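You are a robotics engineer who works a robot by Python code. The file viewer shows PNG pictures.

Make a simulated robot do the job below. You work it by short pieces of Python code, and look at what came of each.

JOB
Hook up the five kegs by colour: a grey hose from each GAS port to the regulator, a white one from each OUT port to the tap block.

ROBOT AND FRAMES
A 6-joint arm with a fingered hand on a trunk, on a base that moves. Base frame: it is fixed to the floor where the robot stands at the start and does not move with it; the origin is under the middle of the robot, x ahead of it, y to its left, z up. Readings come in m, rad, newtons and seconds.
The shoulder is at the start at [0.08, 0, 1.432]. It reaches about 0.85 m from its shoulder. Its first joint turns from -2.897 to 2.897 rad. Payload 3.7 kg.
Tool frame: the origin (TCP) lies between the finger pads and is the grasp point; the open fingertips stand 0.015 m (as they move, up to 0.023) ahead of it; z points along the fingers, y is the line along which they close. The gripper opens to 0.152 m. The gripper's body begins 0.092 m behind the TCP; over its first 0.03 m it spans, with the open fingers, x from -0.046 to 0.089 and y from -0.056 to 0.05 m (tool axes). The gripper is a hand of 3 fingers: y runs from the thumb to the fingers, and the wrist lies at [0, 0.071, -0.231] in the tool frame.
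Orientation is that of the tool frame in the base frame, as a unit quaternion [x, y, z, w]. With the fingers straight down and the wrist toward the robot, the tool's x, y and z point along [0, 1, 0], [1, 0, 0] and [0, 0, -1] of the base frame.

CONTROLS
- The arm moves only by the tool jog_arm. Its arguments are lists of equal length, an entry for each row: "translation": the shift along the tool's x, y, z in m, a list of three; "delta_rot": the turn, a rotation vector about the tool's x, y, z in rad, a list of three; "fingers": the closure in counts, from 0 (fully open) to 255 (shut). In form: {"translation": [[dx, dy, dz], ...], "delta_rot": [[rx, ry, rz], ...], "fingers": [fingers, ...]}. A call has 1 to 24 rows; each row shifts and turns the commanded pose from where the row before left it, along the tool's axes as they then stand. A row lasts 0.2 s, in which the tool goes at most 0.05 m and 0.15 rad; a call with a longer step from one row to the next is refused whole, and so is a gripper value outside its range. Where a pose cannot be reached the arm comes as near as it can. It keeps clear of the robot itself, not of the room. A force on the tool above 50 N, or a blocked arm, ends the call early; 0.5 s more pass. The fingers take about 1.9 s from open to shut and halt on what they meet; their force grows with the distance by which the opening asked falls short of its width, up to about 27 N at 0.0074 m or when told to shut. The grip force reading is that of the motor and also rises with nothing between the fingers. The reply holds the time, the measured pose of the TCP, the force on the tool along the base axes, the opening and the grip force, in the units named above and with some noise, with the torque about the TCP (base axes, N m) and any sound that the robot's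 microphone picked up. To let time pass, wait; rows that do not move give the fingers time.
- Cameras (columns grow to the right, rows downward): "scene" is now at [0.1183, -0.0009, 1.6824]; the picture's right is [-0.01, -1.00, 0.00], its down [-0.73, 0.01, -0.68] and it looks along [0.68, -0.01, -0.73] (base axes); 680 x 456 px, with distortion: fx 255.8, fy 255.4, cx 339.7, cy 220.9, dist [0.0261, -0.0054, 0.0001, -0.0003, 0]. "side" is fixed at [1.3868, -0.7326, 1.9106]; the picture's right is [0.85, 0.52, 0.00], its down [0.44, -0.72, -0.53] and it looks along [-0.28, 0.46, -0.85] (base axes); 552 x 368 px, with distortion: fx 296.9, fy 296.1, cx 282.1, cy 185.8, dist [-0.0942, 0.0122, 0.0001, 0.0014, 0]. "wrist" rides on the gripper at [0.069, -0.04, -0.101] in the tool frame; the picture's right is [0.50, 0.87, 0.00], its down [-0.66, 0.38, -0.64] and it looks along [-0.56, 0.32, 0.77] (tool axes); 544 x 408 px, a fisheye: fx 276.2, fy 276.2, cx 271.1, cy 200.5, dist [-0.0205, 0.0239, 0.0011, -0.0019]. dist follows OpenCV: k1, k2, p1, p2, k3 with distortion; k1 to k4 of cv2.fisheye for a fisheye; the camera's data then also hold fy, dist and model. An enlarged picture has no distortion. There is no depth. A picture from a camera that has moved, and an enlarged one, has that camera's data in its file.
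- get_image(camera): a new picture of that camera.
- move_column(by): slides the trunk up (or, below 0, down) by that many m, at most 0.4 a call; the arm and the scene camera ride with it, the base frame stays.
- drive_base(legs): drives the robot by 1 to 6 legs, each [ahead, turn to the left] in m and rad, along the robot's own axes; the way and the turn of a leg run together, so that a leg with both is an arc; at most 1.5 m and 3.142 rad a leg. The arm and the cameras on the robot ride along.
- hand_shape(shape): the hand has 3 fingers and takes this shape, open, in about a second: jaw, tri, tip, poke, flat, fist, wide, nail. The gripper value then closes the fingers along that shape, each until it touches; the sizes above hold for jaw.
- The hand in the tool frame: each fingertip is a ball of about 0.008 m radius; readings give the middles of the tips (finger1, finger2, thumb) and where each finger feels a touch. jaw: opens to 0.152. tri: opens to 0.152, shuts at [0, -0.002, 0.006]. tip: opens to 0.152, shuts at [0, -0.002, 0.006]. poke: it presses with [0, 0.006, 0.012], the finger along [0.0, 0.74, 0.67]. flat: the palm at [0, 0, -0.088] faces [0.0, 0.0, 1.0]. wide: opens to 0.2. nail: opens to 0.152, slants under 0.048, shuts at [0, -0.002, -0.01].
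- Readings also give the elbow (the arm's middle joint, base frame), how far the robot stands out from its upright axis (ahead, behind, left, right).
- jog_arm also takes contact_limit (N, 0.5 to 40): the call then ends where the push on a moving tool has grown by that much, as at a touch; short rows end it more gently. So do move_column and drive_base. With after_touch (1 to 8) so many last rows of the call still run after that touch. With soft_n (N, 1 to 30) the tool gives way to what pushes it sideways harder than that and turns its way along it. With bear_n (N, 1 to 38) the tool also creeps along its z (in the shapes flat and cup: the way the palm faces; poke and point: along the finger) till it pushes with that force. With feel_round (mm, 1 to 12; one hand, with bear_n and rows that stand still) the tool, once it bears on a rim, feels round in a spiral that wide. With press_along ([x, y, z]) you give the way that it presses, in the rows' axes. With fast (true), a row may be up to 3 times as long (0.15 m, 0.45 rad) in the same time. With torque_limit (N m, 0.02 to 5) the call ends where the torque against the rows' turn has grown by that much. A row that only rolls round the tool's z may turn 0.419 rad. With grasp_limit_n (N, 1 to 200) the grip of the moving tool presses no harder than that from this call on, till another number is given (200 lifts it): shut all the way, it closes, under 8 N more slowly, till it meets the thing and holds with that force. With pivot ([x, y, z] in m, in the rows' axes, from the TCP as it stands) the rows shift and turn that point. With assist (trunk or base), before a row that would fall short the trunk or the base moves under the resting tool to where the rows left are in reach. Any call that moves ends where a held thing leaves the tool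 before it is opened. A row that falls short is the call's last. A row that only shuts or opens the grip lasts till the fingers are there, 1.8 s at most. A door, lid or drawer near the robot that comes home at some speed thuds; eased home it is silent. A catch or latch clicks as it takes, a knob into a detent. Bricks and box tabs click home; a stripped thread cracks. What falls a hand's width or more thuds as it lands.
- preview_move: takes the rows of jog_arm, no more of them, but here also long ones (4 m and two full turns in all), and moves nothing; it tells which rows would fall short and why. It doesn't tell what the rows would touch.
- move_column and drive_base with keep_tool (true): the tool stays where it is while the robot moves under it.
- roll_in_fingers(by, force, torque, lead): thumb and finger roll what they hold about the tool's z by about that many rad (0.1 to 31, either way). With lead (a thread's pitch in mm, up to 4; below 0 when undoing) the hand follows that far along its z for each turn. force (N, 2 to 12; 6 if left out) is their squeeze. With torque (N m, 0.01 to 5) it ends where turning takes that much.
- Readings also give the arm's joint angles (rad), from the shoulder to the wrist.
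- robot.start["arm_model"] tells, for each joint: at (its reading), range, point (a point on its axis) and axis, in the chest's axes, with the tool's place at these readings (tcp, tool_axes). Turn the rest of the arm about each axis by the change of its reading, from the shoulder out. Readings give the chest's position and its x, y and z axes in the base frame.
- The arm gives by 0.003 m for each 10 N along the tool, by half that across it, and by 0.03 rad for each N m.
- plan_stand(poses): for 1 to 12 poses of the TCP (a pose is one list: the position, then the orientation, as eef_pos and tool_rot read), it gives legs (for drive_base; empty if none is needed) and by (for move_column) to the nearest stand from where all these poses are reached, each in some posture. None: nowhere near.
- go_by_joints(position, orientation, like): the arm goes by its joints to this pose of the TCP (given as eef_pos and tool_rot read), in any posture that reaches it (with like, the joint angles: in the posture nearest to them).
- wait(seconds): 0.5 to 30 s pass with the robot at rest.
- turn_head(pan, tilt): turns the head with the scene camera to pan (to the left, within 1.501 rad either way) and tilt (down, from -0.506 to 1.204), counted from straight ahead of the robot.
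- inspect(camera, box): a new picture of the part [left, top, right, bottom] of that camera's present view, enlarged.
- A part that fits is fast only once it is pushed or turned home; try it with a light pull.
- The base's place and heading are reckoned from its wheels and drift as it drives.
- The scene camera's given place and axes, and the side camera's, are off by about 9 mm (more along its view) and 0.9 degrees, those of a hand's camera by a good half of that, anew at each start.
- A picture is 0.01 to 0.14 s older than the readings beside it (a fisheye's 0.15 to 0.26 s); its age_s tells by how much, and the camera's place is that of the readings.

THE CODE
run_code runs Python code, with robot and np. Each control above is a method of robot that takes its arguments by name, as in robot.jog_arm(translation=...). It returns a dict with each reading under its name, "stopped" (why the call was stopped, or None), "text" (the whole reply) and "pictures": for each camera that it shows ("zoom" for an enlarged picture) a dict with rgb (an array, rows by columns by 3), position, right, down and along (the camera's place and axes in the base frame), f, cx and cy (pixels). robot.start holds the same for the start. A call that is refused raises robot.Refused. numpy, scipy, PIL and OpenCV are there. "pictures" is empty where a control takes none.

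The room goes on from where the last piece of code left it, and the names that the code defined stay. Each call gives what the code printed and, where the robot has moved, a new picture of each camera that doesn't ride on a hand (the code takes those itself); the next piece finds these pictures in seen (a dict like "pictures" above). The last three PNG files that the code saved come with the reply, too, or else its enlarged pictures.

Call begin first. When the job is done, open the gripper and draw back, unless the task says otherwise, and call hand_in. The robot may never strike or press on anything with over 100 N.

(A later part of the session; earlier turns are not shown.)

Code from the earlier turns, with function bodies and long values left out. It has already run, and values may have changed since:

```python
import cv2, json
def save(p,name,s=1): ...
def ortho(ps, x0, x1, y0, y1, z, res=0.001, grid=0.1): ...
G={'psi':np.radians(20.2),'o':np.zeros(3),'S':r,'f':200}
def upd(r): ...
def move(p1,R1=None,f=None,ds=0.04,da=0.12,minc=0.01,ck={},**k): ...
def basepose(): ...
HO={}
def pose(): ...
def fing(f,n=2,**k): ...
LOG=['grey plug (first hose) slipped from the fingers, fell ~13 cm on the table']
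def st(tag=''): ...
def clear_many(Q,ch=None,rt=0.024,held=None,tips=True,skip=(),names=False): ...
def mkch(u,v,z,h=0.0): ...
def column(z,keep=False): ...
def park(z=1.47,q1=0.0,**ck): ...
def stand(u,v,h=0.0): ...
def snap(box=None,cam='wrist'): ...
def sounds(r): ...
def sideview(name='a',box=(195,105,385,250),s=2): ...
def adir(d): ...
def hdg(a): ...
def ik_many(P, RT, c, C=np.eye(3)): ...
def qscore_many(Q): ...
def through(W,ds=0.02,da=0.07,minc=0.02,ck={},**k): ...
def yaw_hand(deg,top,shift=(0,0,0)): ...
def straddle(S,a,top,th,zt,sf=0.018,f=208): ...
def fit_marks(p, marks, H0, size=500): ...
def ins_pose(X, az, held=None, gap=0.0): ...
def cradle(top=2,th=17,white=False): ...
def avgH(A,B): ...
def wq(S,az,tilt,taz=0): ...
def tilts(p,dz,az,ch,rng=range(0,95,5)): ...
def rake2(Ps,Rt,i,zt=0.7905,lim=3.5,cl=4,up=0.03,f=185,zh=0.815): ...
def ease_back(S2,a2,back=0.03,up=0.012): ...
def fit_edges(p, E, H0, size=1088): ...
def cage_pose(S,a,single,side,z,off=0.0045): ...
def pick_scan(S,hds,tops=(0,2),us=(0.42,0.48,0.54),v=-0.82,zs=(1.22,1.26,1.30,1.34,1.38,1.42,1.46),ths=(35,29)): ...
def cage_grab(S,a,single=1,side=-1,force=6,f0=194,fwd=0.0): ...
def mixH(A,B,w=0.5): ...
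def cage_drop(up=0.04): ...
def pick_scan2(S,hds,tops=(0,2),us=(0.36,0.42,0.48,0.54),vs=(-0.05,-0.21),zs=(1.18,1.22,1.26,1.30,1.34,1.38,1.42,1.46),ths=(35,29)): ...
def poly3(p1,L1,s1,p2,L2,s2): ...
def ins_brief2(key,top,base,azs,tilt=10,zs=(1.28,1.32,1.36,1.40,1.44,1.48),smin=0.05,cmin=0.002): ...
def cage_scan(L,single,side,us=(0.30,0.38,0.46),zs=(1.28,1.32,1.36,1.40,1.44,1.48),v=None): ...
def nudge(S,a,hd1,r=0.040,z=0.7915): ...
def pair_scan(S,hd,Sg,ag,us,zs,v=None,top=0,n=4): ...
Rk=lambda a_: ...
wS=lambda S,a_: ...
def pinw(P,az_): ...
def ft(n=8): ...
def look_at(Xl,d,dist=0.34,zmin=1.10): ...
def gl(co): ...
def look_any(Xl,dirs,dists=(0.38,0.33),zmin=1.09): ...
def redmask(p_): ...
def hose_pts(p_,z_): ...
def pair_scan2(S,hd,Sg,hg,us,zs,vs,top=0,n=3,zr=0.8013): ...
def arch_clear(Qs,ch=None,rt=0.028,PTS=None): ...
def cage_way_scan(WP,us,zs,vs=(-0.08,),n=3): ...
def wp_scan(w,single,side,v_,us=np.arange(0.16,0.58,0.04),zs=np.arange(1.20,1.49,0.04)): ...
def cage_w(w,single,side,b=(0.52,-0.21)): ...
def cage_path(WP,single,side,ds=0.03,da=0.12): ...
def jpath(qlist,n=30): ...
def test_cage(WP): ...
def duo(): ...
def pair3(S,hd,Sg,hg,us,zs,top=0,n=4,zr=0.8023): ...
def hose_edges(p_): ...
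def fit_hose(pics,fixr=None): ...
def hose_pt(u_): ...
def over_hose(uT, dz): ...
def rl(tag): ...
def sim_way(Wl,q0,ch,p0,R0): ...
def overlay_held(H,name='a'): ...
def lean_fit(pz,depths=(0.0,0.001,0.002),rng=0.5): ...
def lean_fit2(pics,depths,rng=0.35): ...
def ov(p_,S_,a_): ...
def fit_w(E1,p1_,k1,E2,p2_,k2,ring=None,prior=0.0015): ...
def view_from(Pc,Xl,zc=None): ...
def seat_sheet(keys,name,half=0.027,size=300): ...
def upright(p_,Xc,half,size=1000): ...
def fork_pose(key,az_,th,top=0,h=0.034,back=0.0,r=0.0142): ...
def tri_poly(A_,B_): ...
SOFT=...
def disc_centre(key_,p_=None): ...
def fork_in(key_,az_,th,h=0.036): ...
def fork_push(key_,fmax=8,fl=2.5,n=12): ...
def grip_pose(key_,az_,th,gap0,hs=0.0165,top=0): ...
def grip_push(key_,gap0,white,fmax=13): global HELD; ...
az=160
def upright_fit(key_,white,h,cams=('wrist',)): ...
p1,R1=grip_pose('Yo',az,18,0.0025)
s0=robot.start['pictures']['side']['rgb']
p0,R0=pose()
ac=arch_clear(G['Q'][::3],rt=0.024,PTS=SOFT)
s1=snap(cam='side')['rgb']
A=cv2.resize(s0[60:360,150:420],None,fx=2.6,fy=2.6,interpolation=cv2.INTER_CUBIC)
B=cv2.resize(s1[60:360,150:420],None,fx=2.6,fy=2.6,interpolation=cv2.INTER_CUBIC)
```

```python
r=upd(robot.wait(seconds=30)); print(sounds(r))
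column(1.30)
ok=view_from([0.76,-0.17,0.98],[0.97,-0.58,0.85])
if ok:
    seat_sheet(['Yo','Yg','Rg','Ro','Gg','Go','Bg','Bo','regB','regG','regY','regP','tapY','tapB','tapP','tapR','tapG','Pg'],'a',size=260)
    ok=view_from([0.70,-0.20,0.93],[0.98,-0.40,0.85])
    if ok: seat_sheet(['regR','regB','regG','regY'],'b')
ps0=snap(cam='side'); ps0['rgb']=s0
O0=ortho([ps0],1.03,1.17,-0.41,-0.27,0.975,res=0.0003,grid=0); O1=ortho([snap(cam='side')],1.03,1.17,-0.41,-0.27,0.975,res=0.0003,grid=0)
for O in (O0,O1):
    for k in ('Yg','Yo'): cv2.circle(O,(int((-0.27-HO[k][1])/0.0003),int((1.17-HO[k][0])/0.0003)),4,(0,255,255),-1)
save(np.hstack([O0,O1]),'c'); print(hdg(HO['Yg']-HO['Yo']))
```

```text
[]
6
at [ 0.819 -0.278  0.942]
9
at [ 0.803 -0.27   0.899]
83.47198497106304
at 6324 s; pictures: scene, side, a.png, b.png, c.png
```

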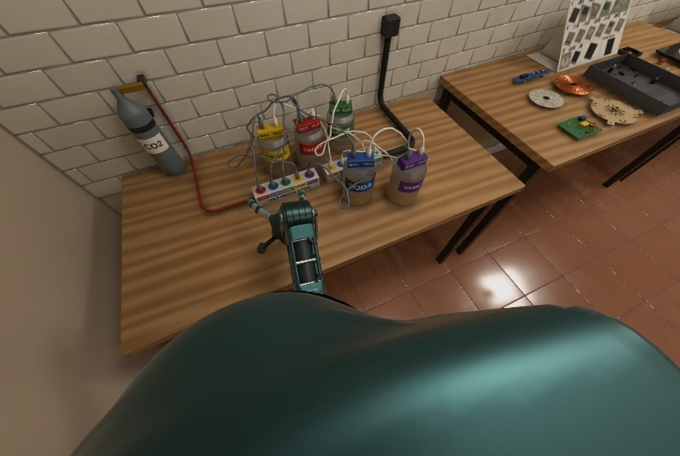

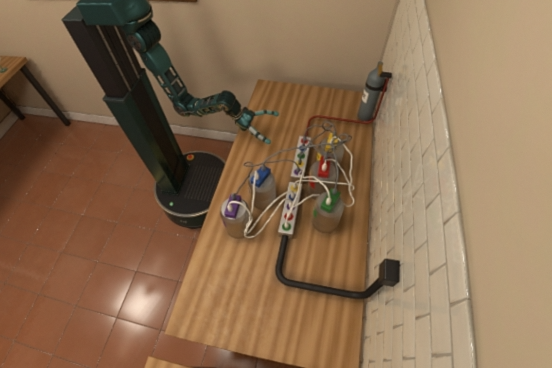

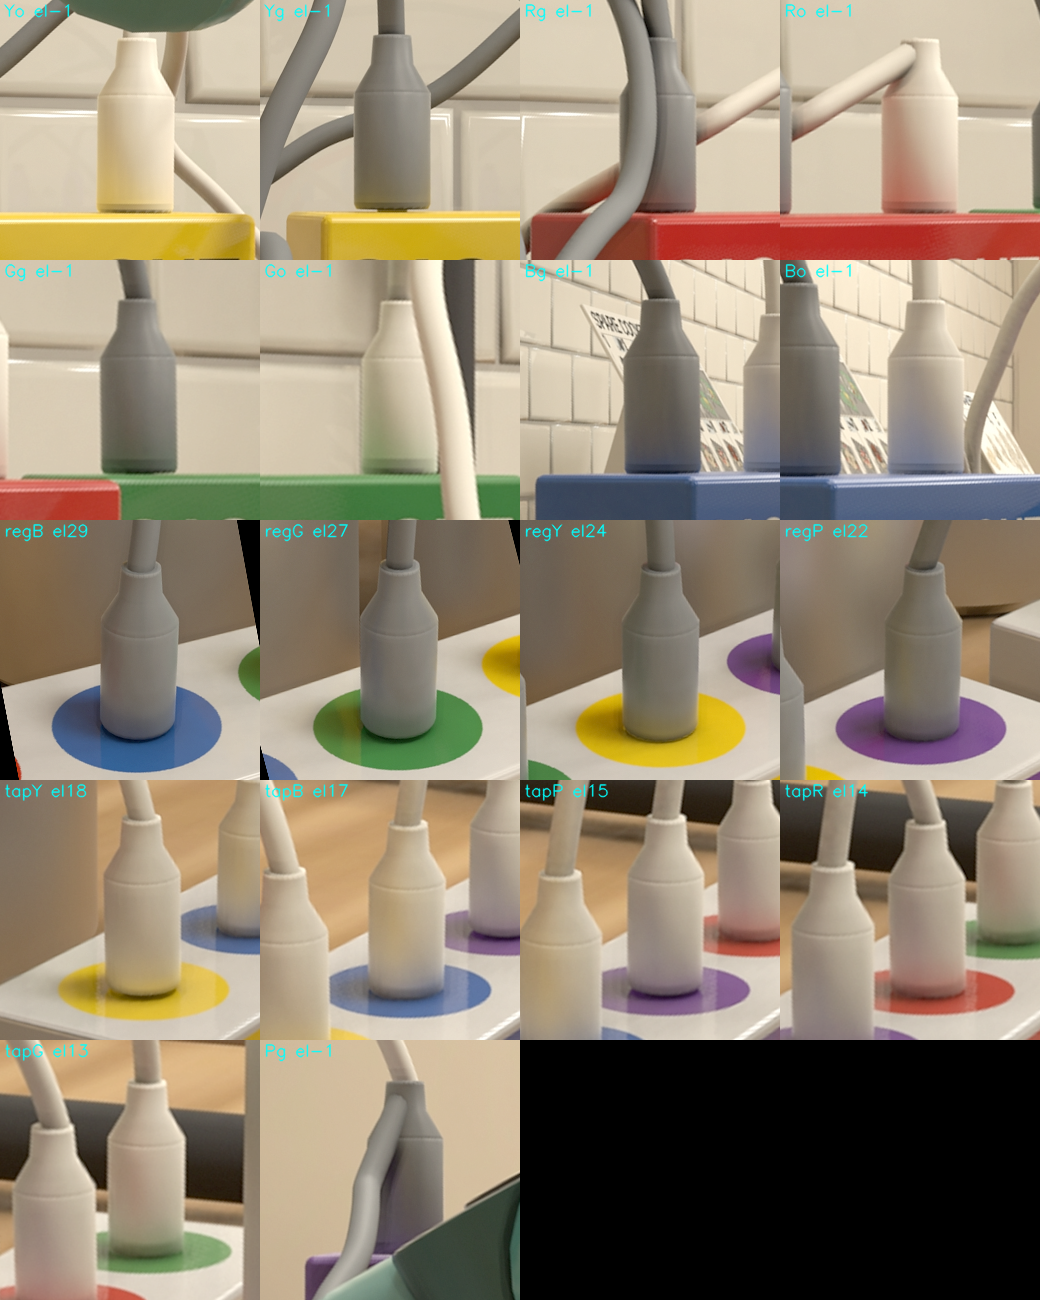

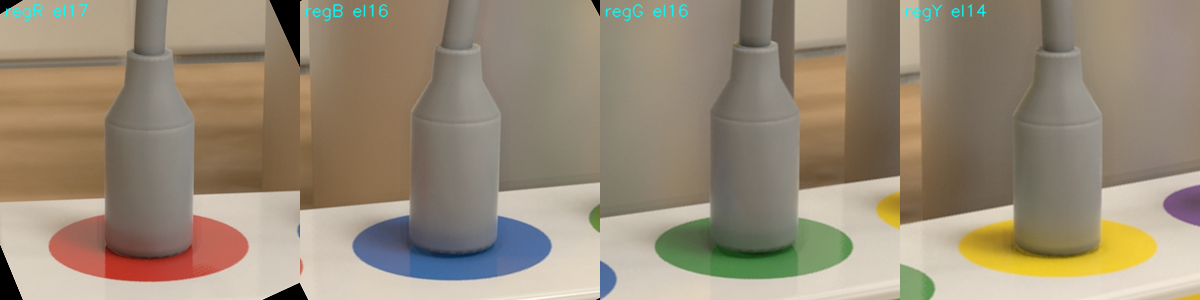

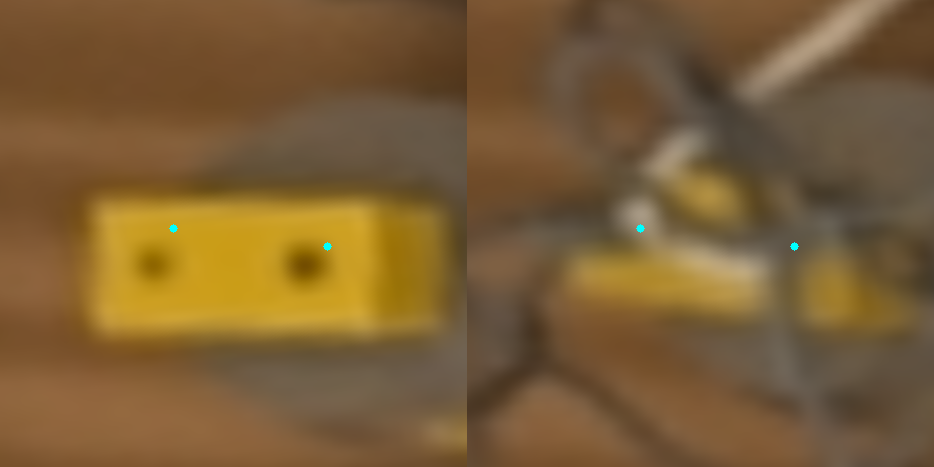

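```python
r=upd(robot.drive_base(legs=[[-0.12,0]])); print(r['stopped'])
column(1.48); park(1.48,q1=0.0,run=False); ac=arch_clear(G['Q'][::3],rt=0.08,PTS=SOFT); print(ac)
if ac[0]>0.03: park(1.48,q1=0.0)
fing(0); st('end'); print(pose()[0],basepose())
sideview('b',(215,95,385,245),2)
```

```text
None
(0.229, 'f2tip', 0)
end z 1.297 tipz [1.3386 1.3382 1.2123] r [0.0844 0.0838 0.0845] tz [0.0059 0.0054 0.0057] [False, False, False] chord None 0.151 0.0 [-0.1, 0.8, 0.3]
[ 0.69601354 -0.20771266  1.29698243] [ 0.11455065 -0.21962846  0.02362928]
at 6331 s; pictures: scene, side, b.png
```

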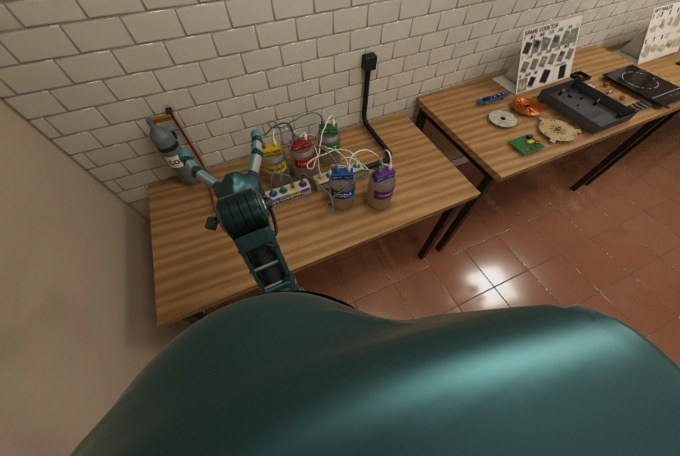

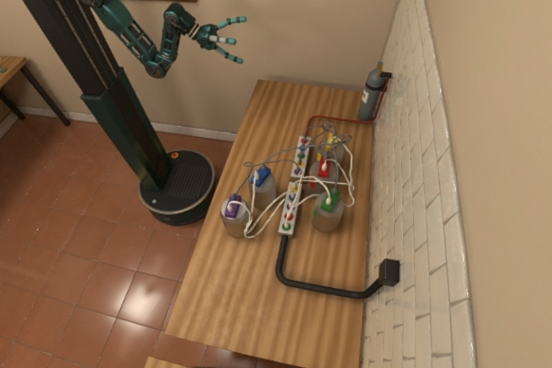

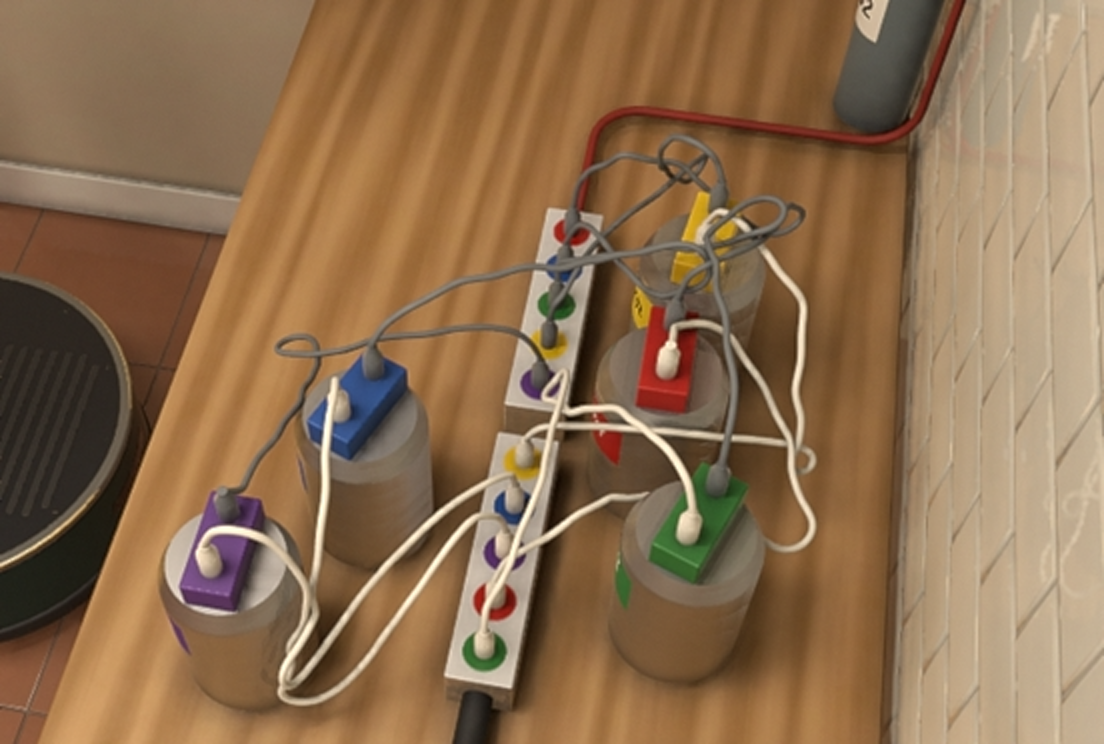

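Request:
hand_in()

```text
Handed in.
```

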